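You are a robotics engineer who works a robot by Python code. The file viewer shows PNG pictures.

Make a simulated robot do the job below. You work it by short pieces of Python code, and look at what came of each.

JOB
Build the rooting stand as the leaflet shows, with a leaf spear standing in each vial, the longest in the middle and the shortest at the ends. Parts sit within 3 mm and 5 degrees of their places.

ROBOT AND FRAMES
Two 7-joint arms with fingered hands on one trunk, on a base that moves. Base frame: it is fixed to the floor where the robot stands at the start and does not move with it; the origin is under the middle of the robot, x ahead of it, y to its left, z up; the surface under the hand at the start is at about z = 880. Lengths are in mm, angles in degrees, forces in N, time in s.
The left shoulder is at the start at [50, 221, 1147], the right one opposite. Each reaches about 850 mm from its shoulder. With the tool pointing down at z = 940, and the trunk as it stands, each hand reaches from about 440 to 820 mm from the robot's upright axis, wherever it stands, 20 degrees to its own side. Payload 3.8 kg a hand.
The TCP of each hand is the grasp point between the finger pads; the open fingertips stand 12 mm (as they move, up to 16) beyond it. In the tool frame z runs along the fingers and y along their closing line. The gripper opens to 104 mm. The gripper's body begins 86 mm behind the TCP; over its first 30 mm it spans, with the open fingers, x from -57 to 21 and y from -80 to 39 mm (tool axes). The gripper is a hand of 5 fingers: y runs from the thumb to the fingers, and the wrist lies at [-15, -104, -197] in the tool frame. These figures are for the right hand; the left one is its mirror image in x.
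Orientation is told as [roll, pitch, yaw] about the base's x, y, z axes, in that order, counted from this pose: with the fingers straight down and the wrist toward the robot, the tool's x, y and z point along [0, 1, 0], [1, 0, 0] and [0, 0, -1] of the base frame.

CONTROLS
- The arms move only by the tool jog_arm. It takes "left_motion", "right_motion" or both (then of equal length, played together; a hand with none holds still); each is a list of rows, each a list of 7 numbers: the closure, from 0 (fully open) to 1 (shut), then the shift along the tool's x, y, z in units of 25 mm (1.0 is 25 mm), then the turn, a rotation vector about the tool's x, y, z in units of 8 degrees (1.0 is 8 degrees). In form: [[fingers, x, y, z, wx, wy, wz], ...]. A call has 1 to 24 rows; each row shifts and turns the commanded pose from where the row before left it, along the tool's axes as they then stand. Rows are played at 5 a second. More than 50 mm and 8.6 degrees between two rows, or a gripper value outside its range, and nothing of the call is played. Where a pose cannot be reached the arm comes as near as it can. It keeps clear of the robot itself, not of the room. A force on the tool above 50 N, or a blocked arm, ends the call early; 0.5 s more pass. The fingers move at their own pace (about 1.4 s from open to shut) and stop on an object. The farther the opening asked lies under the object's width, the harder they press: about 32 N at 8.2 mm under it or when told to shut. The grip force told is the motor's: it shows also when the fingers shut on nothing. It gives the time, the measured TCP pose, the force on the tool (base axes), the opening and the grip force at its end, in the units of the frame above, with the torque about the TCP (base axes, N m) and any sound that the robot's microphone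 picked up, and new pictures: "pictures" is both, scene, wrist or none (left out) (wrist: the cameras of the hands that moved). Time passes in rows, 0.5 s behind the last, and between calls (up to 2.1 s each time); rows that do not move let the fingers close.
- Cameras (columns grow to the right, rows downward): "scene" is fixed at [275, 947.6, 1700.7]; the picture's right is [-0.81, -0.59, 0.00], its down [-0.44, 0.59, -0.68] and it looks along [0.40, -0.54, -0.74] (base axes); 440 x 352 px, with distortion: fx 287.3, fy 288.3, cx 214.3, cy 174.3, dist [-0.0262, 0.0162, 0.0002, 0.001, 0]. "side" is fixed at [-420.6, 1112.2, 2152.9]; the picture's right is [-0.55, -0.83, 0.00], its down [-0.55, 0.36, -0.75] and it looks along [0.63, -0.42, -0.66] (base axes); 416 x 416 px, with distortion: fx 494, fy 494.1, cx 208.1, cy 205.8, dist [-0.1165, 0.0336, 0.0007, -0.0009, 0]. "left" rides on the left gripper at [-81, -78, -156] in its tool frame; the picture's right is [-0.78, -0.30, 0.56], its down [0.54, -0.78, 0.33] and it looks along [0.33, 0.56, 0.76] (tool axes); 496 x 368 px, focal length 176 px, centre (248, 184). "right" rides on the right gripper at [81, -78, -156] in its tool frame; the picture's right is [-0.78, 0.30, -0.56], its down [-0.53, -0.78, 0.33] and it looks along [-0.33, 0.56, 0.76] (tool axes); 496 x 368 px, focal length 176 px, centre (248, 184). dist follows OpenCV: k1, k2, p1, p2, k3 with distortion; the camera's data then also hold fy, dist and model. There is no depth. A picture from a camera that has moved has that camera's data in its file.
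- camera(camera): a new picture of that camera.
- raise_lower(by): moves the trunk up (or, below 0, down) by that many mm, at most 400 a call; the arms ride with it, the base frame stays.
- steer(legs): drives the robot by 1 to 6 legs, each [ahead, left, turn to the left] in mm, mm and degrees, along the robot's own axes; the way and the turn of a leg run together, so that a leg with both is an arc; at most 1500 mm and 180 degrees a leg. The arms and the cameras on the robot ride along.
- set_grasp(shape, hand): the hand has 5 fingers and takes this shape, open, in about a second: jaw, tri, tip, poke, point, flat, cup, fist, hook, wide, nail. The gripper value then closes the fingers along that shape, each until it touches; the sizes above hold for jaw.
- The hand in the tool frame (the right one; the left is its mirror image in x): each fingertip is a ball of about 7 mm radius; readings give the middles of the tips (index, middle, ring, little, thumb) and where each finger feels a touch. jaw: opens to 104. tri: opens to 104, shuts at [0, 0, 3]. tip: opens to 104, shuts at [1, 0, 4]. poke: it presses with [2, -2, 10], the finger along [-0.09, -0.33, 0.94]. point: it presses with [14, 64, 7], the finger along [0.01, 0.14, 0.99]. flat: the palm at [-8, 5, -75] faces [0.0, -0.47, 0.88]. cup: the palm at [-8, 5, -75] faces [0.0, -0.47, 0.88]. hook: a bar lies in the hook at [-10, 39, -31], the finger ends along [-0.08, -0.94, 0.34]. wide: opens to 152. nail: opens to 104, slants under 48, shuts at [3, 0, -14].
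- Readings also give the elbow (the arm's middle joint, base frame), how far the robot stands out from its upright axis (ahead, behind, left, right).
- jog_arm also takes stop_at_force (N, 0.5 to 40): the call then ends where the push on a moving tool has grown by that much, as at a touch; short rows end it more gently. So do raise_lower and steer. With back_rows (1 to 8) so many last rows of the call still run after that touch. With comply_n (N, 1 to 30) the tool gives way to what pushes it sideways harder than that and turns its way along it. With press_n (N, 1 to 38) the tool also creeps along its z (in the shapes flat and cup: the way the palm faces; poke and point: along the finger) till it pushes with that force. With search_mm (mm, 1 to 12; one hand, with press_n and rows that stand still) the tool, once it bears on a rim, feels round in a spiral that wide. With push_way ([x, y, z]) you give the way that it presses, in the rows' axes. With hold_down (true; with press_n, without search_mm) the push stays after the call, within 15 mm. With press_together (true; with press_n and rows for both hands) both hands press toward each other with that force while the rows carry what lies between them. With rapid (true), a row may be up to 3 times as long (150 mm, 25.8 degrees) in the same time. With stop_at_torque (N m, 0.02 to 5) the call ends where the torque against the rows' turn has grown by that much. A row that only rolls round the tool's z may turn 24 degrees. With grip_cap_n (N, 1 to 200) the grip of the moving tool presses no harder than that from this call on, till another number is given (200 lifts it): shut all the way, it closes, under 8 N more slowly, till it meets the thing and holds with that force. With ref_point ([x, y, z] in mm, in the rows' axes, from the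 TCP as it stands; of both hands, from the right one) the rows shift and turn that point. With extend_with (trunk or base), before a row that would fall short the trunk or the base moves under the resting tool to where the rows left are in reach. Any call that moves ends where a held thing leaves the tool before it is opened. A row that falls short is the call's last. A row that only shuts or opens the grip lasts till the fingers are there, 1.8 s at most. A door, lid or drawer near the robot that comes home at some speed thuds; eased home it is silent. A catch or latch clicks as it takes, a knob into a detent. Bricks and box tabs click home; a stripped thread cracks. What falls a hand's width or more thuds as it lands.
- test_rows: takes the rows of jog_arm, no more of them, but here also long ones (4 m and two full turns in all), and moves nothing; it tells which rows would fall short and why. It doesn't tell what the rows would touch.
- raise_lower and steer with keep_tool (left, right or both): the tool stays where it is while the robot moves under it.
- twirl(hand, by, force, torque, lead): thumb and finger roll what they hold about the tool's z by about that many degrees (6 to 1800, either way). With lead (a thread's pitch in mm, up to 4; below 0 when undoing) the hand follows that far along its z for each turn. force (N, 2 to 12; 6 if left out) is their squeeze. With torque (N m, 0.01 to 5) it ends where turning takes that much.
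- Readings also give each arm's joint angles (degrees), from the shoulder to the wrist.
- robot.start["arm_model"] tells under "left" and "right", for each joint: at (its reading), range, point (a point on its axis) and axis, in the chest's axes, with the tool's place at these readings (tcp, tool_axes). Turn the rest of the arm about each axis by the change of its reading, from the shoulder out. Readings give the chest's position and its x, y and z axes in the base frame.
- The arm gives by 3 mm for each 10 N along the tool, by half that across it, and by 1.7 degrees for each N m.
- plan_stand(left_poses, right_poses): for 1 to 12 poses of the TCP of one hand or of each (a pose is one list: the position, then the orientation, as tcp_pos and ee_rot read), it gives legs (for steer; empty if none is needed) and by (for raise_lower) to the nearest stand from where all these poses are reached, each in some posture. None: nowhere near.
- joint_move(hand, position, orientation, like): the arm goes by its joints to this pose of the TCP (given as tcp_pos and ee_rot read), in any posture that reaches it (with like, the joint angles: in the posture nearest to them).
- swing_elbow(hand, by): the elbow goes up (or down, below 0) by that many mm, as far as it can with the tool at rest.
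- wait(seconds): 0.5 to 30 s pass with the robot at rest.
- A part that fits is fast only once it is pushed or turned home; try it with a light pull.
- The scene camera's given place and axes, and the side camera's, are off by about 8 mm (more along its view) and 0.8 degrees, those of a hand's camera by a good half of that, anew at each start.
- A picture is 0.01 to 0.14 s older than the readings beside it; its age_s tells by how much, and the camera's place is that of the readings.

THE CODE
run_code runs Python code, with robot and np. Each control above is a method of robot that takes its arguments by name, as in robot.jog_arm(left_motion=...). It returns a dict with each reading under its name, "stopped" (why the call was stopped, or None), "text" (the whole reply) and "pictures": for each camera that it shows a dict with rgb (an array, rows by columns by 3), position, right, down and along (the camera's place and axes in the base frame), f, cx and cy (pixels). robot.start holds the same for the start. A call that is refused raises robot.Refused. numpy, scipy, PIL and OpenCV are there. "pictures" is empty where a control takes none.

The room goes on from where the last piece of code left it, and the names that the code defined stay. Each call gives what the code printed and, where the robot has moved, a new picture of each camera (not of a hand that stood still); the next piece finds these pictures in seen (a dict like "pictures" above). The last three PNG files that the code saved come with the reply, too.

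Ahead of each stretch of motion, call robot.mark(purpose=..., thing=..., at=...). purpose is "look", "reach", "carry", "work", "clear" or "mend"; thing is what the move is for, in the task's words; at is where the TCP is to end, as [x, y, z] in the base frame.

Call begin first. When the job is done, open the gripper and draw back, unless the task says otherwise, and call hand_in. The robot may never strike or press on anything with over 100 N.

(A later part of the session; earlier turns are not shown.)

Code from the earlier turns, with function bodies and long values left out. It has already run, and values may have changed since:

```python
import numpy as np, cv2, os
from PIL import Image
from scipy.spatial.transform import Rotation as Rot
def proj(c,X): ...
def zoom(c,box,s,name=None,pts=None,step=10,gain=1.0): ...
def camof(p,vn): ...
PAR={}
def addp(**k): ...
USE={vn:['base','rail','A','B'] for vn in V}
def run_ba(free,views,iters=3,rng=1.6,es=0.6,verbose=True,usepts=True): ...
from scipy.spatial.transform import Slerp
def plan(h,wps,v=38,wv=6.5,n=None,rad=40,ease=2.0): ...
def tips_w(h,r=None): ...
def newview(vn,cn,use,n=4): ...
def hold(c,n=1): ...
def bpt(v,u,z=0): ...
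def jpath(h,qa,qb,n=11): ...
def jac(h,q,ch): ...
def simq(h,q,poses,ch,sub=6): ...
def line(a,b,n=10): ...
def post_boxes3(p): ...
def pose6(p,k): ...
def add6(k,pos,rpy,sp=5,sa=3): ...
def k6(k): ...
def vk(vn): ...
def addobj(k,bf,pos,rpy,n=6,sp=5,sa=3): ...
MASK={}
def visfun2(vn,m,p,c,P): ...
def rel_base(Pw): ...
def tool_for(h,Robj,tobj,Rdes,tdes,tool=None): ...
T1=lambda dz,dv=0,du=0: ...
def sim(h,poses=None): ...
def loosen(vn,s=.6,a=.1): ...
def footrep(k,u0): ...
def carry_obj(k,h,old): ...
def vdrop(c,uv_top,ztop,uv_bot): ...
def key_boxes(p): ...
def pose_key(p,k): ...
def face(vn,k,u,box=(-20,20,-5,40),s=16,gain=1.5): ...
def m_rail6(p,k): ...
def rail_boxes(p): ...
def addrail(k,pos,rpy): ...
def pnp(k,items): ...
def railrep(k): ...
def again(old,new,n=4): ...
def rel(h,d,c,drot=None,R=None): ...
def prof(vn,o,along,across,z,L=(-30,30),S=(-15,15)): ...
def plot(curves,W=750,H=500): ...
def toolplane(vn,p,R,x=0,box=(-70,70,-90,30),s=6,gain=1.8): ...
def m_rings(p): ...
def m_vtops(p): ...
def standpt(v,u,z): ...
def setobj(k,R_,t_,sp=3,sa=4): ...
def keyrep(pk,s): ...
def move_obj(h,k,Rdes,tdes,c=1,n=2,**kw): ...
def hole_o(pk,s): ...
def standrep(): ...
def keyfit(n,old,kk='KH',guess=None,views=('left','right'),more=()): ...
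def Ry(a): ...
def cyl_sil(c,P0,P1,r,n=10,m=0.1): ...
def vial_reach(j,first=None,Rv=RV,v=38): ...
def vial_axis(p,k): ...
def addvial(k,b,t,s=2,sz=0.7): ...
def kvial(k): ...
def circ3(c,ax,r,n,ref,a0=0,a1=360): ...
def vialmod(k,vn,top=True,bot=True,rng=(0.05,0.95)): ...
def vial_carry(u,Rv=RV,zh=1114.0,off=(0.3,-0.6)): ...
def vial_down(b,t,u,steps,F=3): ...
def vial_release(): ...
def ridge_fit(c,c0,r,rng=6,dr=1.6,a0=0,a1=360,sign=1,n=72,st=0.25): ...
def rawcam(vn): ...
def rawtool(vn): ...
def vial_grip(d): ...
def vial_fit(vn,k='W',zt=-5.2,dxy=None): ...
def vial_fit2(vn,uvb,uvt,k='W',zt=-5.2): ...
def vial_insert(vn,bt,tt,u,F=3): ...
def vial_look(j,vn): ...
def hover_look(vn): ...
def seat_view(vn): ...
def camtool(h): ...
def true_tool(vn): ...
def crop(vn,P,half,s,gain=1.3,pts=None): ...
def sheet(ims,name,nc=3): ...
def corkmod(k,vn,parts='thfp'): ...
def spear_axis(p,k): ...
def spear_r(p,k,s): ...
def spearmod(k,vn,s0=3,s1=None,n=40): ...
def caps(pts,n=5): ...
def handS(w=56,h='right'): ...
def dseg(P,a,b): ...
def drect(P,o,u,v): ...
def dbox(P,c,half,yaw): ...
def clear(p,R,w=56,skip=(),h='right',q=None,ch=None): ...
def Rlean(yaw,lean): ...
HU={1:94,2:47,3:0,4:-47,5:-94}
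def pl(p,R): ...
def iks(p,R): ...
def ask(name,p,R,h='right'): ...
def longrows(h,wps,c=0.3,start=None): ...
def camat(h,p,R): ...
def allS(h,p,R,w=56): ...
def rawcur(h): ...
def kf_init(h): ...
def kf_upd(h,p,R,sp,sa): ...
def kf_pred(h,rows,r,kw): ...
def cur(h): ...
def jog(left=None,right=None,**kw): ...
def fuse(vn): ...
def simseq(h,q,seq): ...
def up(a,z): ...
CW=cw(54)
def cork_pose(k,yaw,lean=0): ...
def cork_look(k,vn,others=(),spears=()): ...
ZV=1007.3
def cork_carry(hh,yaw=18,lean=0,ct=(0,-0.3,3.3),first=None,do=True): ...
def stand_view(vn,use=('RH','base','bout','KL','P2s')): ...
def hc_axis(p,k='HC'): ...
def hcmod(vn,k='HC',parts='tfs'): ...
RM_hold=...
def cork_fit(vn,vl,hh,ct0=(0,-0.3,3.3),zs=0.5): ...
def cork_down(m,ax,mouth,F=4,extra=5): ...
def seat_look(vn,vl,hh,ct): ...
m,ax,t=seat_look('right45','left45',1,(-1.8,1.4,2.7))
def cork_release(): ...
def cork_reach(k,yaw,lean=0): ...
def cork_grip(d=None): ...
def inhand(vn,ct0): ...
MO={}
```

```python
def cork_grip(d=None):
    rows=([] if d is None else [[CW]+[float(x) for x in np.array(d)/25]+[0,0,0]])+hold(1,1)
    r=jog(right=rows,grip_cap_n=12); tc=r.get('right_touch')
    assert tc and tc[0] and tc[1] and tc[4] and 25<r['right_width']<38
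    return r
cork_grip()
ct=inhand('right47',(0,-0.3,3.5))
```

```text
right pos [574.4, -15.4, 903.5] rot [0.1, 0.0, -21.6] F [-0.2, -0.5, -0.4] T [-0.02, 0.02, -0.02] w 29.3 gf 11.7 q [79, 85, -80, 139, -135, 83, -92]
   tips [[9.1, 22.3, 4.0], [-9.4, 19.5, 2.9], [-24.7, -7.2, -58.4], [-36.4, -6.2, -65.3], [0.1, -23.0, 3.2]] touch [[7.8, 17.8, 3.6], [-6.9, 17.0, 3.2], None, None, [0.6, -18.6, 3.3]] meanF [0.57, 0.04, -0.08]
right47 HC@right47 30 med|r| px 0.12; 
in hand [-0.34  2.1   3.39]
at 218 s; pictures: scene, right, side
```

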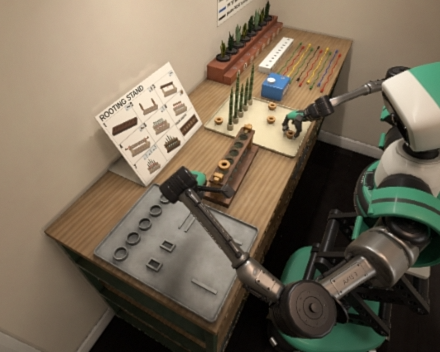

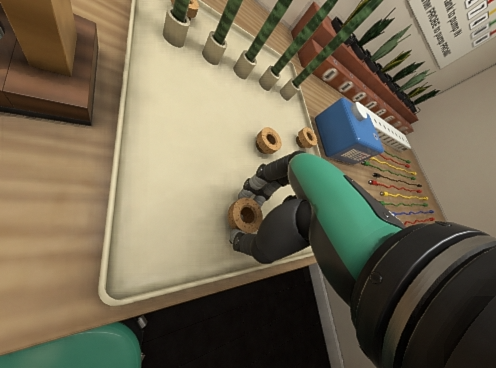

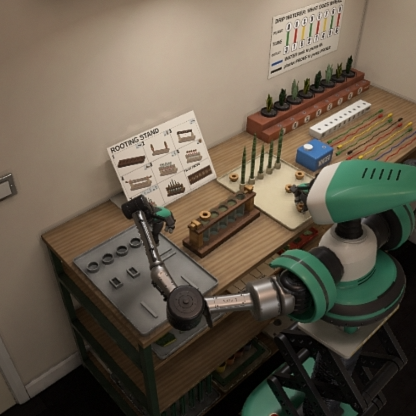

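```python
MO[1]=np.array([-1.3,1.0])
def cork_carry(hh,yaw=18,lean=0,ct=(0,-0.3,3.3),first=None):
    p,R=cur('right'); Rh=Rlean(yaw,lean); off=Rh@np.array(ct)
    tgt=standpt(MO[hh][0],HU[hh]+MO[hh][1],ZV+6+16.3)-off
    robot.mark(purpose='carry',thing='cork collar',at=[float(x) for x in tgt-[0,0,16.5]])
    d=np.r_[(tgt-p)[:2],0]
    Rm=Slerp([0,1],Rot.from_matrix([R,Rh]))(0.5).as_matrix()
    wps=(first or [(p+[0,0,80],None,1),(np.r_[(p+d*0.42)[:2],1068],Rm,1)])+[(np.r_[tgt[:2],1068],Rh,1),(tgt,Rh,1)]
    rows=plan('right',wps,v=38,rad=[50]*(len(wps)-3)+[110,26],ease=2.5)
    for rw in rows: rw[0]=1.0
    print(len(rows),'rows',min(clear(q,Q,32) for q,Q in plan.poses[2:])); sim('right'); tx=robot.test_rows(right_motion=rows)['text'].split('\n')[0]; print(tx); assert tx.startswith('every')
    return rows
r=jog(right=cork_carry(2,ct=ct))
def hover_cork(vn,vl,hh,ct):
    stand_view(vn); again('left43',vl,8); run_ba(vk(vl),[vl],iters=3,rng=1.5,usepts=False,verbose=False)
    return cork_fit(vn,vl,hh,ct0=ct,zs=0.6)
m,ax,t=hover_cork('right48','left48',2,ct)
```

```text
16 rows (35.0, 'middle', 'rail')
q end [  98.   18.  -76.   94. -122.   88. -117.] min [  80.   18.  -79.   94. -134.   84. -118.] max [ 101.   85.  -68.  140. -116.  100.  -92.]
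every row is in reach
right pos [647.9, 348.4, 1033.6] rot [-0.1, -0.1, 17.7] F [-0.6, -0.2, 1.3] T [-0.01, -0.02, 0.04] w 29.7 gf 8.4 q [100, 19, -78, 95, -121, 87, -116]
   tips [[9.1, 22.3, 4.0], [-7.3, 19.5, 2.6], [-25.2, -3.5, -66.0], [-37.2, -4.9, -69.9], [0.1, -24.2, 3.0]] touch [[7.0, 18.0, 3.7], [-7.6, 16.6, 3.3], None, None, [0.7, -17.5, 2.9]] meanF None
   kf innov [-0.9  0.1  0.6] [-0.06 -0.13 -0.3 ] est [ 648.5  348.3 1033.2] [-0.01 -0.03 17.95]
right48 RH 101 med|r| px 0.25; right48 base 28 med|r| px 0.27; right48 bout 37 med|r| px 0.15; right48 KL 58 med|r| px 0.4; right48 P2s 58 med|r| px 0.26; 
   cam innov [-0.2  0.3  0.6] [ 0.07 -0.19 -0.24] est [ 648.5  348.4 1033.5] [-0.01 -0.11 17.87]
right48 HC@right48 28 med|r| px 0.14; 
right48 HC@right48 29 med|r| px 0.14; left48 HC@left48 49 med|r| px 0.19; 
cork mid [ -3.26  46.57 127.19] in tool [-0.1   0.62  1.95] tilt -0.6 -1.1 plug [ -3.03  46.86 110.89] | mouth [ -1.44  47.96 102.61] 7.2 {'HCx': 0.26, 'HCy': 0.24, 'HCz': 0.26, 'HCa': 0.88, 'HCb': 0.82}
at 222 s; pictures: scene, right, side, a.png
```

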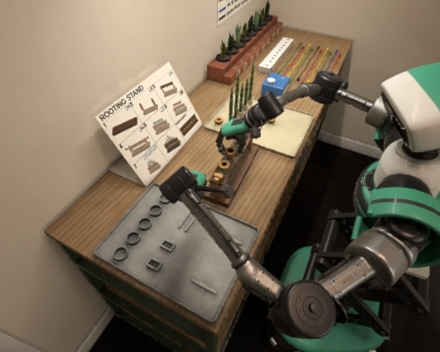

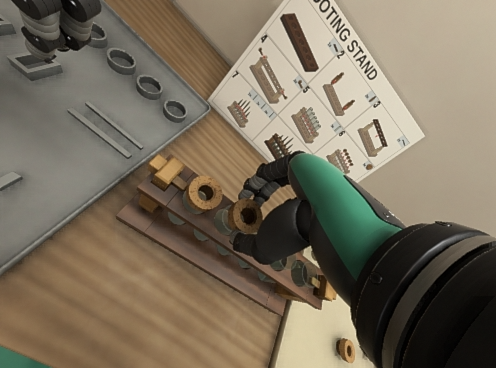

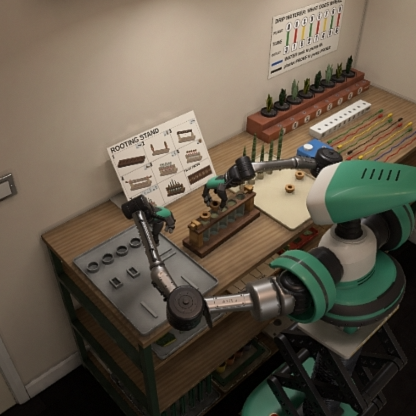

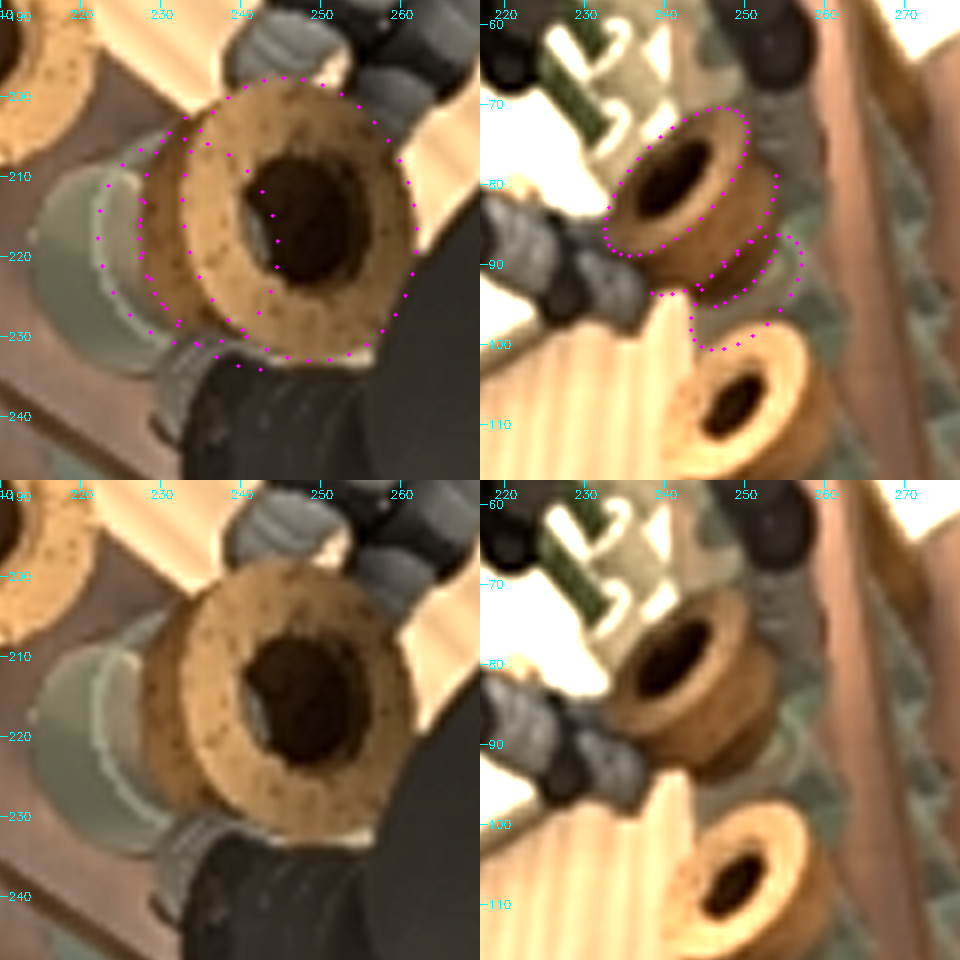

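```python
ZV=1006.4
r=cork_down(m,ax,standpt(-0.9,47.1,ZV))
m,ax,t=seat_look('right49','left49',2,(-0.1,0.6,2.0))
```

```text
shift [2.04 0.66 0.  ] gap 9.2
right pos [651.3, 348.1, 1014.1] rot [0.0, -0.2, 17.7] F [-0.3, -1.5, 2.2] T [-0.03, 0.0, 0.0] w 27.9 gf 10.7 q [98, 19, -79, 95, -123, 85, -115]
   tips [[9.1, 22.3, 4.0], [-7.9, 19.2, 3.7], [-25.2, -3.5, -66.0], [-37.2, -4.9, -69.9], [-0.2, -23.2, 3.3]] touch [[7.4, 18.3, 3.8], [-7.4, 16.6, 3.8], None, None, [0.8, -17.7, 2.5]] meanF None
   kf innov [ 0.8 -1.   5.3] [ 0.04 -0.09 -0.17] est [ 650.7  348.8 1014. ] [-0.01 -0.12 17.85]
STOPPED stopped in row 12 (right hand): the force on the tool changed by as much as was asked; the commanded pose now lies on the row's line, as far along as the tool got
went down 19.5 of 19.7 to seat
right49 RH 81 med|r| px 0.15; right49 base 26 med|r| px 0.26; right49 bout 36 med|r| px 0.13; right49 KL 59 med|r| px 0.53; right49 P2s 56 med|r| px 0.42; 
   cam innov [0.5 0.6 0.6] [ 0.18 -0.19 -0.2 ] est [ 651.   349.1 1014.4] [ 0.02 -0.18 17.8 ]
right49 HC@right49 26 med|r| px 0.11; 
right49 HC@right49 26 med|r| px 0.11; left49 HC@left49 43 med|r| px 0.12; 
cork mid [ -0.14  46.93 108.22] in tool [0.03 0.71 1.69] tilt 0.0 0.1 plug [-0.15 46.91 91.92] | mouth [ -2.79  51.35 101.71] 0.9 {'HCx': 0.3, 'HCy': 0.24, 'HCz': 0.32, 'HCa': 0.93, 'HCb': 0.87}
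at 225 s; pictures: scene, right, side, a.png
```

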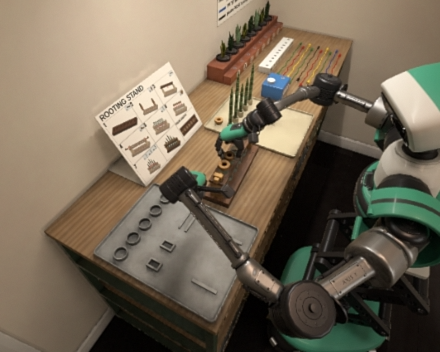

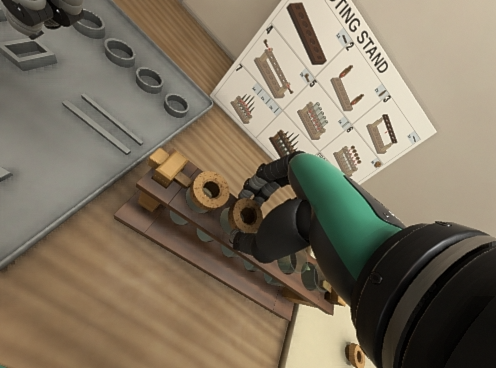

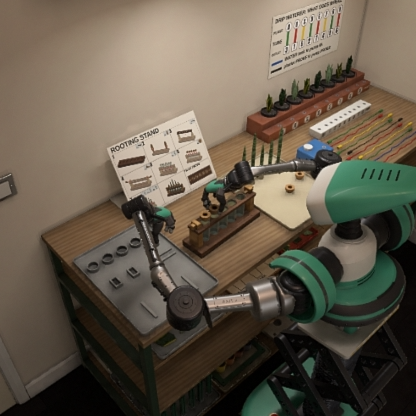

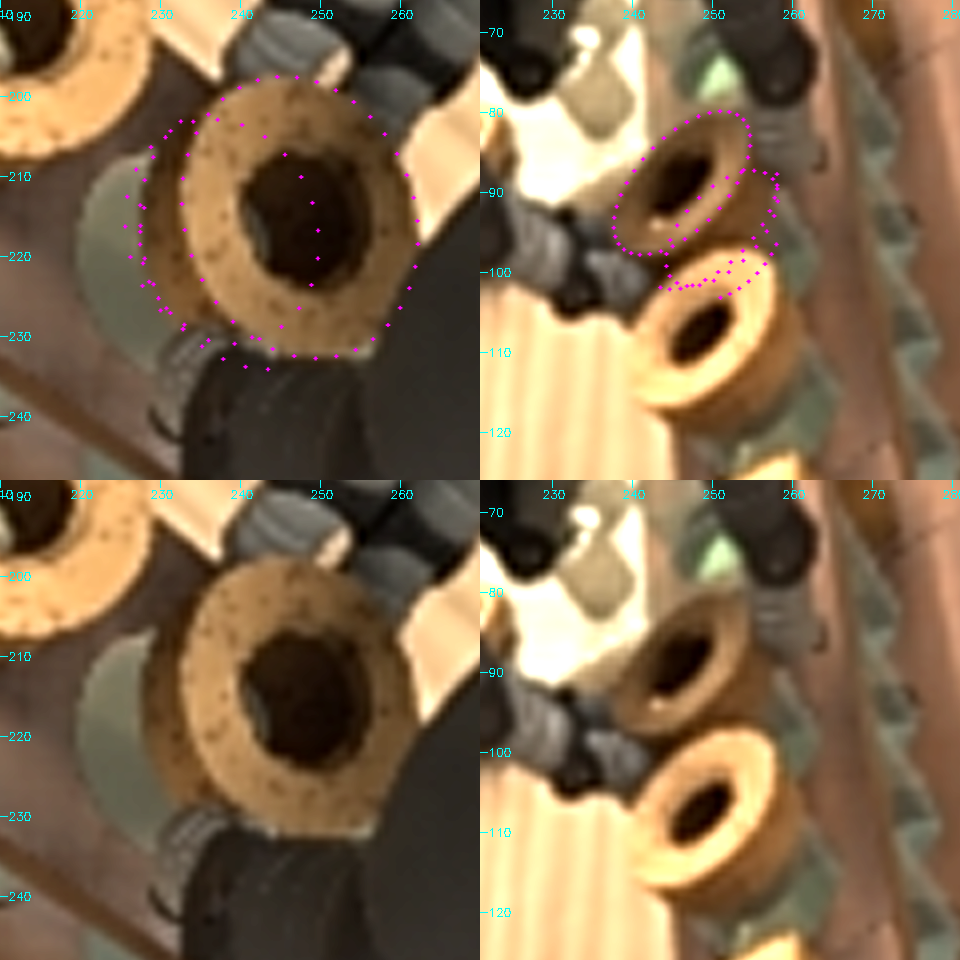

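```python
cork_release()
r=jog(right=cork_reach(3,-18))
ct=cork_look(3,'right50',others=(4,5),spears=(1,2,3,4,5))
```

```text
right pos [652.4, 348.1, 1013.9] rot [0.0, -0.2, 17.7] F [0.6, -0.3, 0.4] T [0.0, -0.02, 0.04] w 54.0 gf 0.1 q [98, 19, -79, 95, -123, 85, -115]
   tips [[9.6, 34.2, 3.7], [-7.7, 34.1, 4.3], [-25.6, -7.0, -55.2], [-36.8, -8.1, -63.1], [0.7, -35.0, 3.3]] touch None meanF [-0.08, -0.11, 0.66]
17 rows (39.6, 'index', 'tenons')
q end [  84.   76.  -80.  113. -129.   72. -110.] min [  84.   18.  -80.   94. -129.   72. -117.] max [ 103.   76.  -73.  115. -118.   94. -110.]
every row is in reach
right pos [693.8, -59.3, 905.7] rot [-0.2, 0.3, -17.8] F [0.0, -0.2, 1.3] T [0.0, -0.01, 0.0] w 54.2 gf 0.1 q [82, 76, -79, 113, -129, 72, -111]
   tips [[9.6, 34.2, 3.7], [-7.7, 34.1, 4.3], [-25.6, -7.0, -55.2], [-36.8, -8.1, -63.1], [0.7, -35.0, 3.3]] touch None meanF None
   kf innov [-0.8 -2.5  0.5] [-0.1   0.35  0.2 ] est [694.4 -57.5 905.5] [ -0.05   0.05 -17.98]
right50 C3@right50 39 med|r| px 0.21; right50 C5@right50 32 med|r| px 0.12; right50 S1@right50 18 med|r| px 0.72; right50 S2@right50 28 med|r| px 0.15; right50 S3@right50 64 med|r| px 0.15; right50 S4@right50 80 med|r| px 0.16; right50 S5@right50 77 med|r| px 0.18; 
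tool [695.2 -57.2 905.7] [ -0.34   0.44 -17.69] cork moved [0.18 0.04] cork mid in tool [ 0.35 -1.11  4.02]
   cam innov [0.9 0.3 0.2] [-0.15  0.45  0.29] est [694.8 -57.4 905.6] [ -0.15   0.18 -17.87]
at 230 s; pictures: scene, right, side, a.png
```

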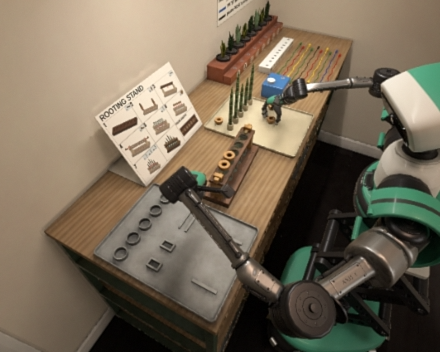

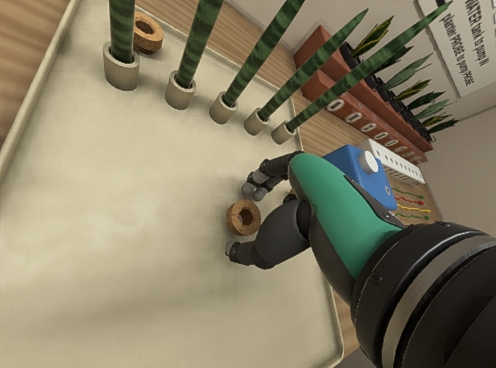

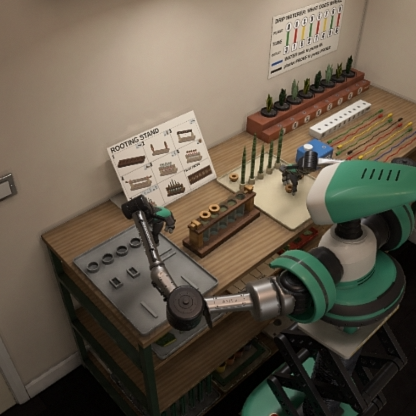

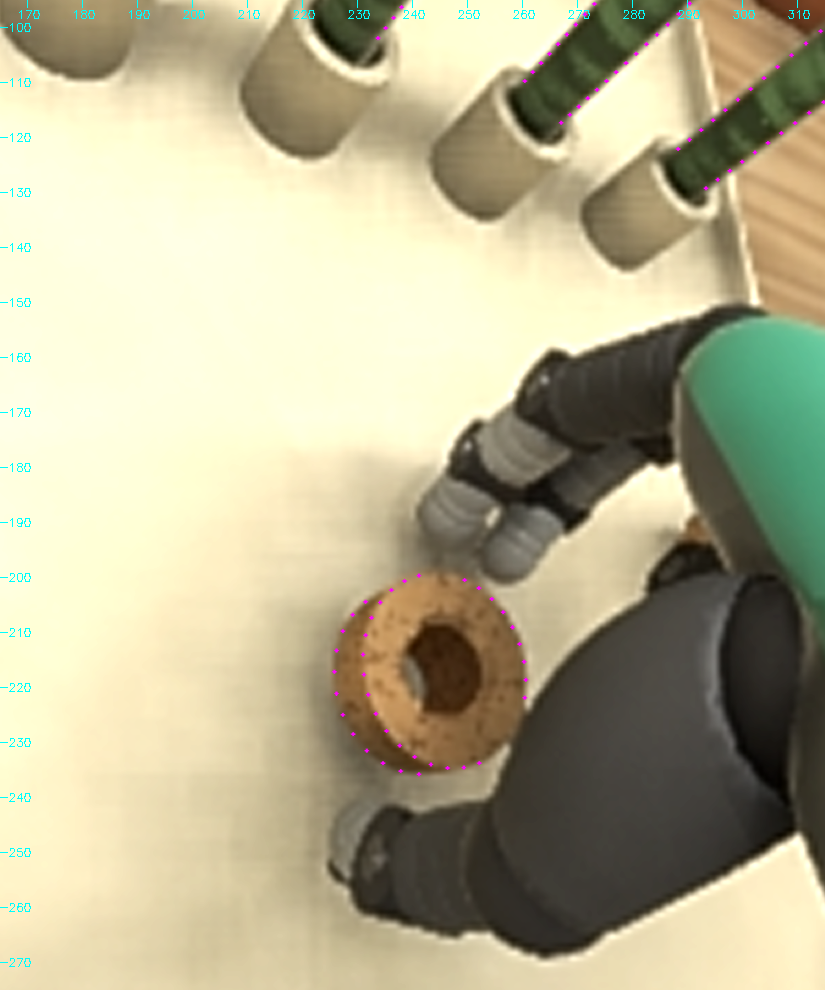

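```python
MO[3]=np.array([-0.8,-1.2])
cork_grip()
ct=inhand('right51',(0,0,3.0))
r=jog(right=cork_carry(3,ct=ct))
m,ax,t=hover_cork('right52','left52',3,ct)
```

```text
right pos [693.8, -59.0, 905.9] rot [-0.2, 0.3, -17.8] F [0.1, 0.3, 0.2] T [0.0, 0.01, 0.02] w 28.7 gf 11.8 q [82, 76, -79, 113, -129, 72, -111]
   tips [[9.2, 21.8, 5.3], [-9.2, 18.8, 2.9], [-24.8, -8.0, -60.0], [-36.2, -7.4, -65.5], [0.7, -23.4, 3.4]] touch [[9.5, 16.8, 4.2], [-7.9, 16.4, 3.2], None, None, [1.6, -17.8, 3.2]] meanF [0.15, 0.01, 0.05]
right51 HC@right51 31 med|r| px 0.18; 
in hand [0.84 1.08 2.96]
16 rows (33.7, 'middle', 'rail')
q end [  98.   27.  -76.  100. -120.   86. -119.] min [  83.   27.  -78.   99. -129.   73. -121.] max [ 101.   76.  -70.  114. -116.   92. -111.]
every row is in reach
right pos [662.5, 300.2, 1031.1] rot [0.1, 0.0, 17.6] F [-0.5, -0.6, 0.3] T [0.01, 0.02, 0.02] w 29.3 gf 12.2 q [99, 27, -76, 100, -120, 86, -119]
   tips [[9.2, 20.8, 3.6], [-8.8, 19.0, 3.1], [-25.6, -5.4, -65.8], [-36.1, -5.6, -70.0], [0.7, -23.4, 3.4]] touch [[7.8, 16.7, 3.6], [-8.0, 15.7, 2.8], None, None, [0.0, -17.9, 3.0]] meanF None
   kf innov [ 2.3 -1.1 -0.6] [ 0.1   0.03 -0.4 ] est [ 661.1  301.  1031.5] [ 0.02  0.01 17.9 ]
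right52 RH 102 med|r| px 0.26; right52 base 29 med|r| px 0.18; right52 bout 36 med|r| px 0.1; right52 KL 52 med|r| px 0.39; right52 P2s 54 med|r| px 0.37; 
   cam innov [ 0.  -0.3  0.1] [ 0.2  -0.02 -0.25] est [ 661.2  300.9 1031.7] [ 0.08 -0.02 17.82]
right52 HC@right52 29 med|r| px 0.11; 
right52 HC@right52 29 med|r| px 0.14; left52 HC@left52 46 med|r| px 0.13; 
cork mid [ -0.49  -2.06 124.51] in tool [0.78 0.57 2.44] tilt 0.9 0.7 plug [ -0.77  -2.21 108.22] | mouth [ -0.55  -1.21 101.71] 7.4 {'HCx': 0.26, 'HCy': 0.23, 'HCz': 0.25, 'HCa': 0.88, 'HCb': 0.78}
at 236 s; pictures: scene, right, side, a.png
```

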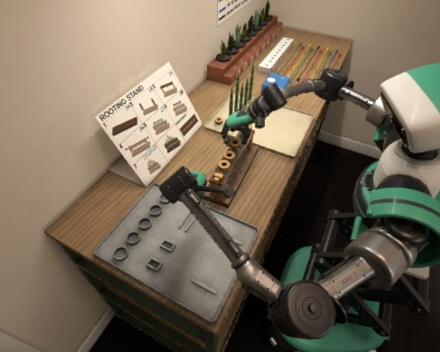

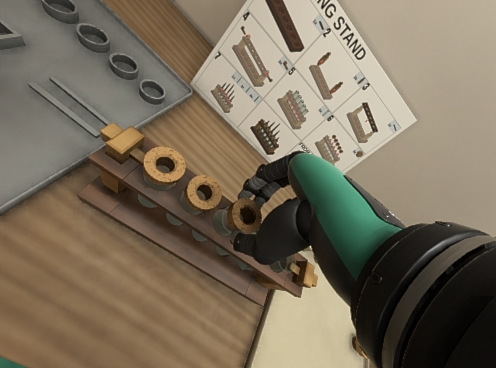

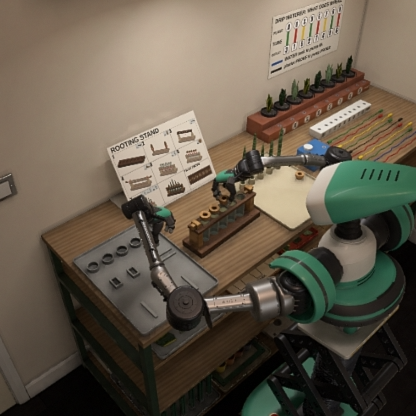

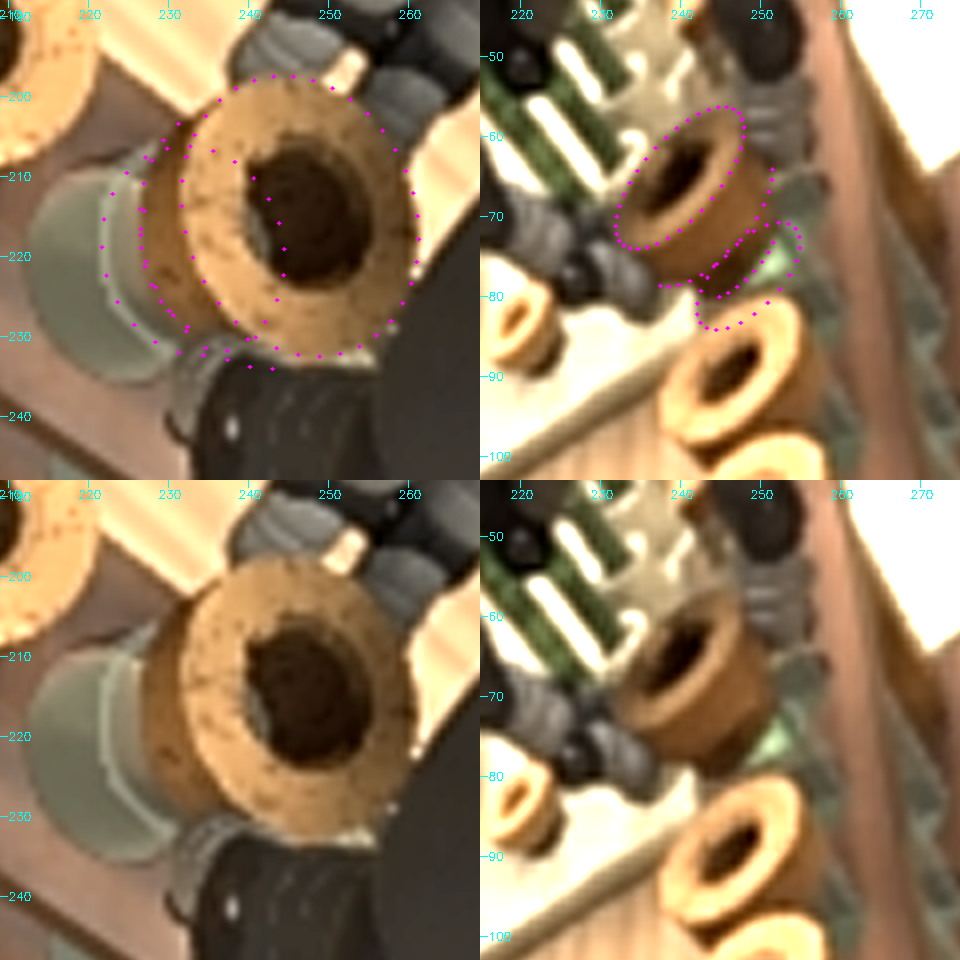

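```python
r=cork_down(m,ax,standpt(-0.5,-0.9,ZV))
m,ax,t=seat_look('right53','left53',3,(0.8,0.6,2.2))
assert abs(rel_base(m)[2]-108)<1.2
cork_release()
r=jog(right=cork_reach(4,-20))
ct=cork_look(4,'right54',others=(5,),spears=(1,2,3,4,5))
```

```text
shift [0.01 1.34 0.  ] gap 6.5
right pos [662.1, 301.8, 1013.3] rot [0.2, 0.0, 17.6] F [0.2, 0.5, 0.9] T [-0.04, -0.01, 0.0] w 29.3 gf 11.6 q [98, 27, -78, 100, -121, 84, -118]
   tips [[9.2, 20.8, 3.6], [-7.9, 18.0, 2.8], [-25.6, -5.4, -65.8], [-36.1, -5.6, -70.0], [-0.1, -24.3, 3.0]] touch [[8.3, 17.3, 3.6], [-7.2, 16.7, 4.7], None, None, [0.6, -18.6, 2.0]] meanF None
   kf innov [ 0.9 -0.4  3.7] [ 0.11  0.06 -0.22] est [ 661.4  302.1 1013.2] [ 0.09 -0.02 17.79]
STOPPED stopped in row 12 (right hand): the force on the tool changed by as much as was asked; the commanded pose now lies on the row's line, as far along as the tool got
went down 17.8 of 17.0 to seat
right53 RH 101 med|r| px 0.25; right53 base 27 med|r| px 0.23; right53 bout 36 med|r| px 0.14; right53 KL 51 med|r| px 0.46; right53 P2s 51 med|r| px 0.3; 
   cam innov [-0.   1.   1.7] [ 0.17 -0.1  -0.17] est [ 661.4  302.5 1014.5] [ 0.12 -0.06 17.75]
right53 HC@right53 29 med|r| px 0.12; 
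right53 HC@right53 28 med|r| px 0.12; left53 HC@left53 40 med|r| px 0.16; 
cork mid [ -0.24   0.66 108.27] in tool [1.24 0.09 1.98] tilt 0.6 1.3 plug [-0.47  0.33 91.97] | mouth [ -1.25  -0.36 101.71] 0.1 {'HCx': 0.29, 'HCy': 0.23, 'HCz': 0.32, 'HCa': 0.95, 'HCb': 0.89}
right pos [662.2, 302.3, 1013.9] rot [0.1, 0.0, 17.6] F [-0.2, 0.0, 0.3] T [0.01, 0.01, -0.03] w 54.2 gf 0.1 q [98, 27, -78, 100, -121, 84, -118]
   tips [[9.0, 33.5, 4.5], [-8.3, 33.9, 4.2], [-25.5, -7.2, -56.2], [-36.3, -8.3, -63.5], [0.0, -36.0, 3.6]] touch None meanF [0.15, -0.02, 0.47]
18 rows (39.0, 'ring', 'box')
q end [  83.   78.  -79.   97. -123.   63. -125.] min [  83.   26.  -79.   97. -123.   63. -129.] max [ 102.   78.  -71.  108. -116.   90. -118.]
every row is in reach
right pos [740.9, -151.4, 905.3] rot [0.1, 0.0, -19.7] F [-0.5, 0.0, 0.5] T [-0.01, -0.03, -0.04] w 54.2 gf 0.1 q [81, 78, -76, 97, -123, 63, -126]
   tips [[9.0, 33.5, 4.5], [-8.3, 33.9, 4.2], [-24.5, -7.3, -57.0], [-35.1, -7.4, -62.3], [0.0, -36.0, 3.6]] touch None meanF None
   kf innov [ 1.3 -0.2  0.1] [ 0.09 -0.03  0.3 ] est [ 740.2 -151.2  905.2] [  0.02  -0.   -19.93]
right54 C4@right54 37 med|r| px 0.3; right54 S2@right54 9 med|r| px 0.52; right54 S3@right54 38 med|r| px 0.5; right54 S4@right54 57 med|r| px 0.32; right54 S5@right54 59 med|r| px 0.26; 
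tool [ 741.5 -150.2  905.9] [ -0.12   0.13 -19.39] cork moved [0.3  0.26] cork mid in tool [-1.23 -1.8   4.28]
   cam innov [1.3 1.  0.7] [-0.08  0.17  0.53] est [ 741.  -150.8  905.6] [ -0.03   0.04 -19.73]
at 244 s; pictures: scene, right, side, a.png
```

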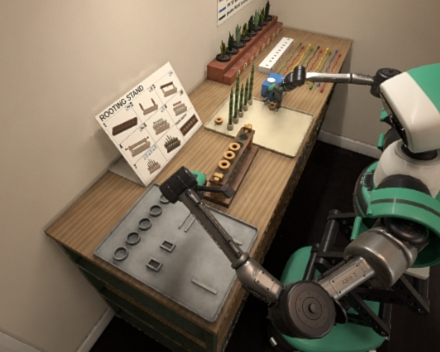

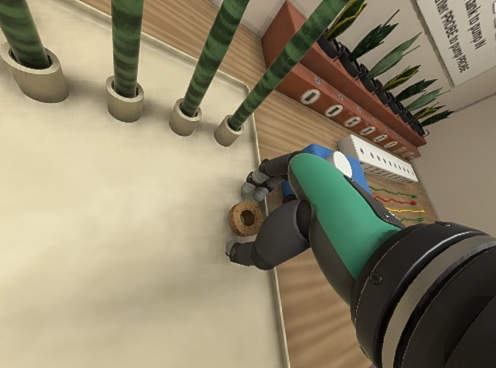

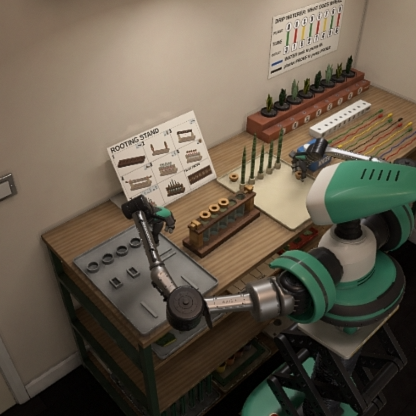

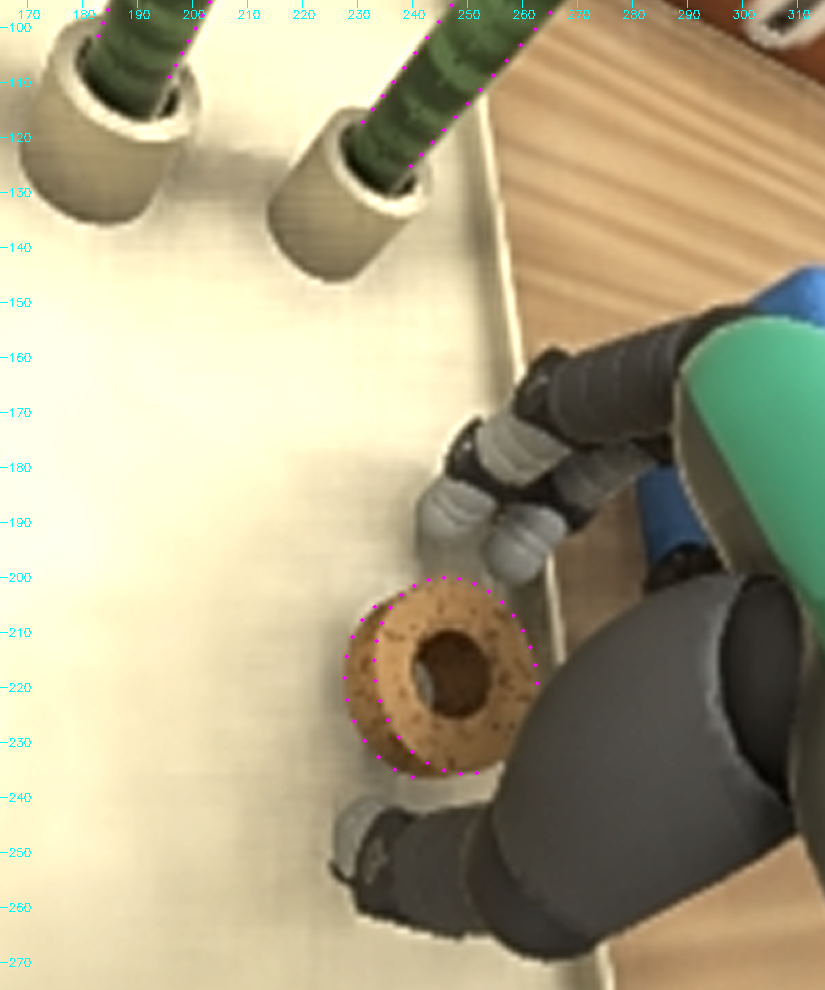

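```python
MO[4]=np.array([0.2,0.2])
cork_grip([-1.3,-1.6,0.2])
ct=inhand('right55',(0,0,3.0))
r=jog(right=cork_carry(4,ct=ct))
m,ax,t=hover_cork('right56','left56',4,ct)
```

```text
right pos [738.0, -152.9, 905.8] rot [0.1, 0.0, -19.7] F [0.7, 0.5, -0.4] T [-0.01, 0.03, -0.01] w 31.3 gf 12.3 q [81, 78, -76, 97, -123, 63, -125]
   tips [[9.2, 19.6, 4.0], [-9.2, 22.0, 3.1], [-24.8, -7.5, -57.9], [-36.3, -8.7, -65.0], [-0.3, -22.7, 2.1]] touch [[5.9, 15.2, 4.0], [-7.4, 17.8, 3.2], None, None, [-1.4, -17.3, 3.4]] meanF None
right55 HC@right55 27 med|r| px 0.26; 
in hand [-2.52  0.25  2.95]
17 rows (33.6, 'index', 'rail')
q end [  97.   33.  -73.  103. -120.   86. -123.] min [  81.   33.  -75.   97. -123.   64. -132.] max [  99.   78.  -68.  108. -114.   89. -123.]
every row is in reach
right pos [671.4, 260.2, 1031.9] rot [-0.1, 0.1, 17.8] F [-0.4, 0.3, -0.1] T [-0.02, -0.04, 0.01] w 29.9 gf 12.0 q [99, 34, -76, 103, -118, 84, -122]
   tips [[9.2, 19.6, 4.0], [-9.2, 22.0, 3.1], [-25.3, -4.3, -65.1], [-36.6, -5.1, -71.3], [-0.3, -22.7, 2.1]] touch [[6.9, 16.0, 4.6], [-7.1, 18.0, 2.4], None, None, [-0.4, -18.7, 2.7]] meanF None
   kf innov [ 1.4 -0.1  0.3] [-0.13  0.06 -0.2 ] est [ 670.7  260.3 1031.7] [-0.01  0.03 17.94]
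right56 RH 108 med|r| px 0.36; right56 base 31 med|r| px 0.22; right56 bout 36 med|r| px 0.1; right56 KL 42 med|r| px 0.52; right56 P2s 55 med|r| px 0.31; 
   cam innov [-0.7  0.7  1. ] [-0.03 -0.15 -0.09] est [ 670.3  260.6 1032.2] [-0.03 -0.03 17.92]
right56 HC@right56 26 med|r| px 0.16; 
right56 HC@right56 26 med|r| px 0.2; left56 HC@left56 46 med|r| px 0.21; 
cork mid [  1.18 -46.26 124.57] in tool [-2.83  1.17  3.46] tilt 0.9 0.7 plug [  0.91 -46.4  108.27] | mouth [  0.62 -46.72 101.71] 7.6 {'HCx': 0.28, 'HCy': 0.27, 'HCz': 0.26, 'HCa': 0.9, 'HCb': 0.84}
at 250 s; pictures: scene, right, side, a.png
```

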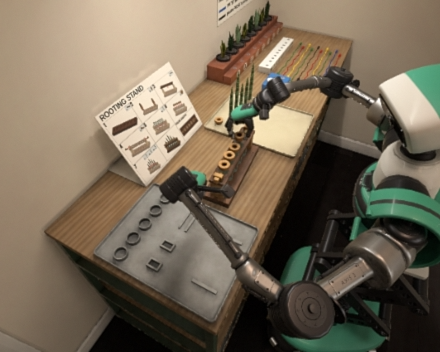

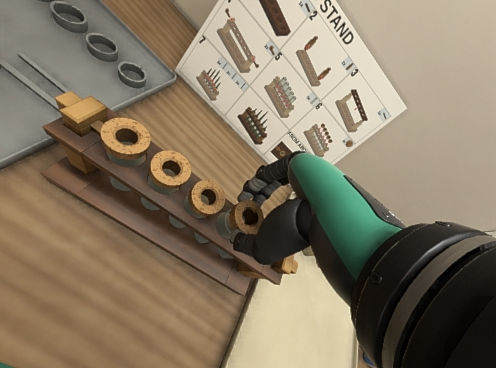

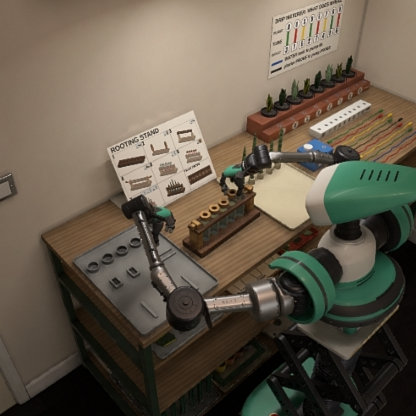

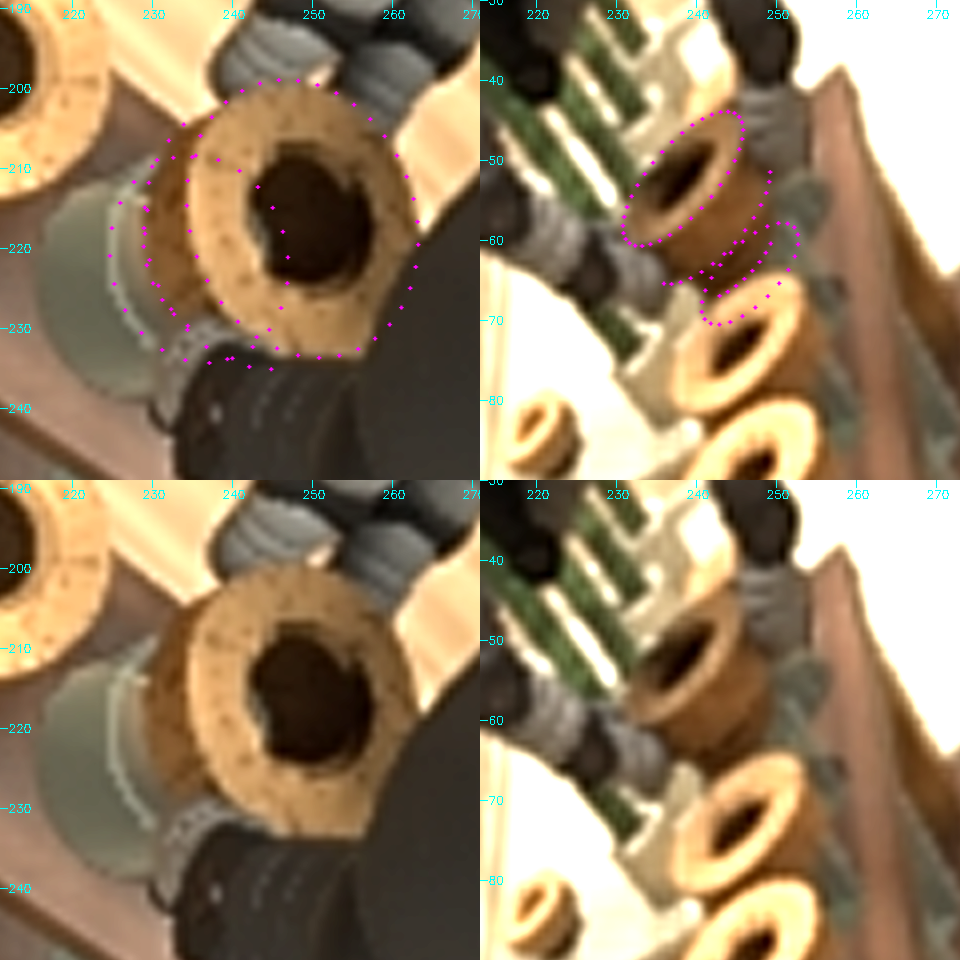

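```python
r=cork_down(m,ax,standpt(0.4,-46.8,ZV))
m,ax,t=seat_look('right57','left57',4,(-2.8,1.1,3.0))
newview('scene57','scene',[],8); newview('side57','side',[],8)
def draw_hand(vn,box,s,name,h='right',w=32,gain=1.6,pose=None):
    c=camof(PAR,vn); im=zoom(c,box,s,None,gain=gain); p,R=pose or cur(h); P,r_=allS(h,p,R,w); mk=np.zeros(im.shape[:2],np.uint8)
    for X,rr in zip(P,r_):
        d=X-c['position']; e1=np.cross(d,[0,0,1.]); e1/=np.linalg.norm(e1); e2=np.cross(d,e1); e2/=np.linalg.norm(e2); a=np.linspace(0,2*np.pi,20)[:,None]
        uv=(proj(c,X+rr*(e1*np.cos(a)+e2*np.sin(a)))-box[:2])*s; cv2.fillPoly(mk,[np.round(uv).astype(np.int32)],255)
    cs_,_=cv2.findContours(mk,cv2.RETR_LIST,cv2.CHAIN_APPROX_NONE); cv2.drawContours(im,cs_,-1,(255,0,255),1); Image.fromarray(im).save(name)
draw_hand('scene57',(215,65,305,150),11,'b.png'); draw_hand('side57',(210,135,300,215),11,'c.png',gain=2)
```

```text
shift [-0.42 -0.5   0.  ] gap 6.6
right pos [671.3, 259.4, 1014.3] rot [-0.1, 0.1, 17.8] F [0.0, 0.8, 1.0] T [0.03, 0.02, -0.01] w 29.9 gf 11.7 q [98, 34, -77, 104, -120, 83, -122]
   tips [[8.1, 19.5, 3.8], [-9.2, 22.0, 3.1], [-25.3, -4.3, -65.1], [-36.6, -5.1, -71.3], [-0.3, -22.7, 2.1]] touch [[6.5, 15.1, 3.7], [-8.1, 18.3, 2.9], None, None, [-1.4, -18.5, 3.0]] meanF None
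   kf innov [ 1.4 -0.7  4.2] [-0.1   0.1  -0.11] est [ 670.3  259.9 1014.2] [-0.04 -0.01 17.9 ]
STOPPED stopped in row 12 (right hand): the force on the tool changed by as much as was asked; the commanded pose now lies on the row's line, as far along as the tool got
went down 17.6 of 17.1 to seat
right57 RH 97 med|r| px 0.31; right57 base 29 med|r| px 0.21; right57 bout 36 med|r| px 0.08; right57 KL 40 med|r| px 0.5; right57 P2s 57 med|r| px 0.19; 
   cam innov [-0.4  1.   1.8] [-0.01 -0.2  -0.06] est [ 670.1  260.3 1015.5] [-0.06 -0.06 17.88]
right57 HC@right57 26 med|r| px 0.16; 
right57 HC@right57 25 med|r| px 0.13; left57 HC@left57 43 med|r| px 0.28; 
cork mid [  1.09 -46.61 108.  ] in tool [-3.1   1.11  3.32] tilt 0.2 0.7 plug [  0.98 -46.79  91.7 ] | mouth [ -0.15 -47.73 101.71] 0.3 {'HCx': 0.31, 'HCy': 0.27, 'HCz': 0.32, 'HCa': 1.02, 'HCb': 0.94}
at 253 s; pictures: scene, right, side, a.png, b.png, c.png
```

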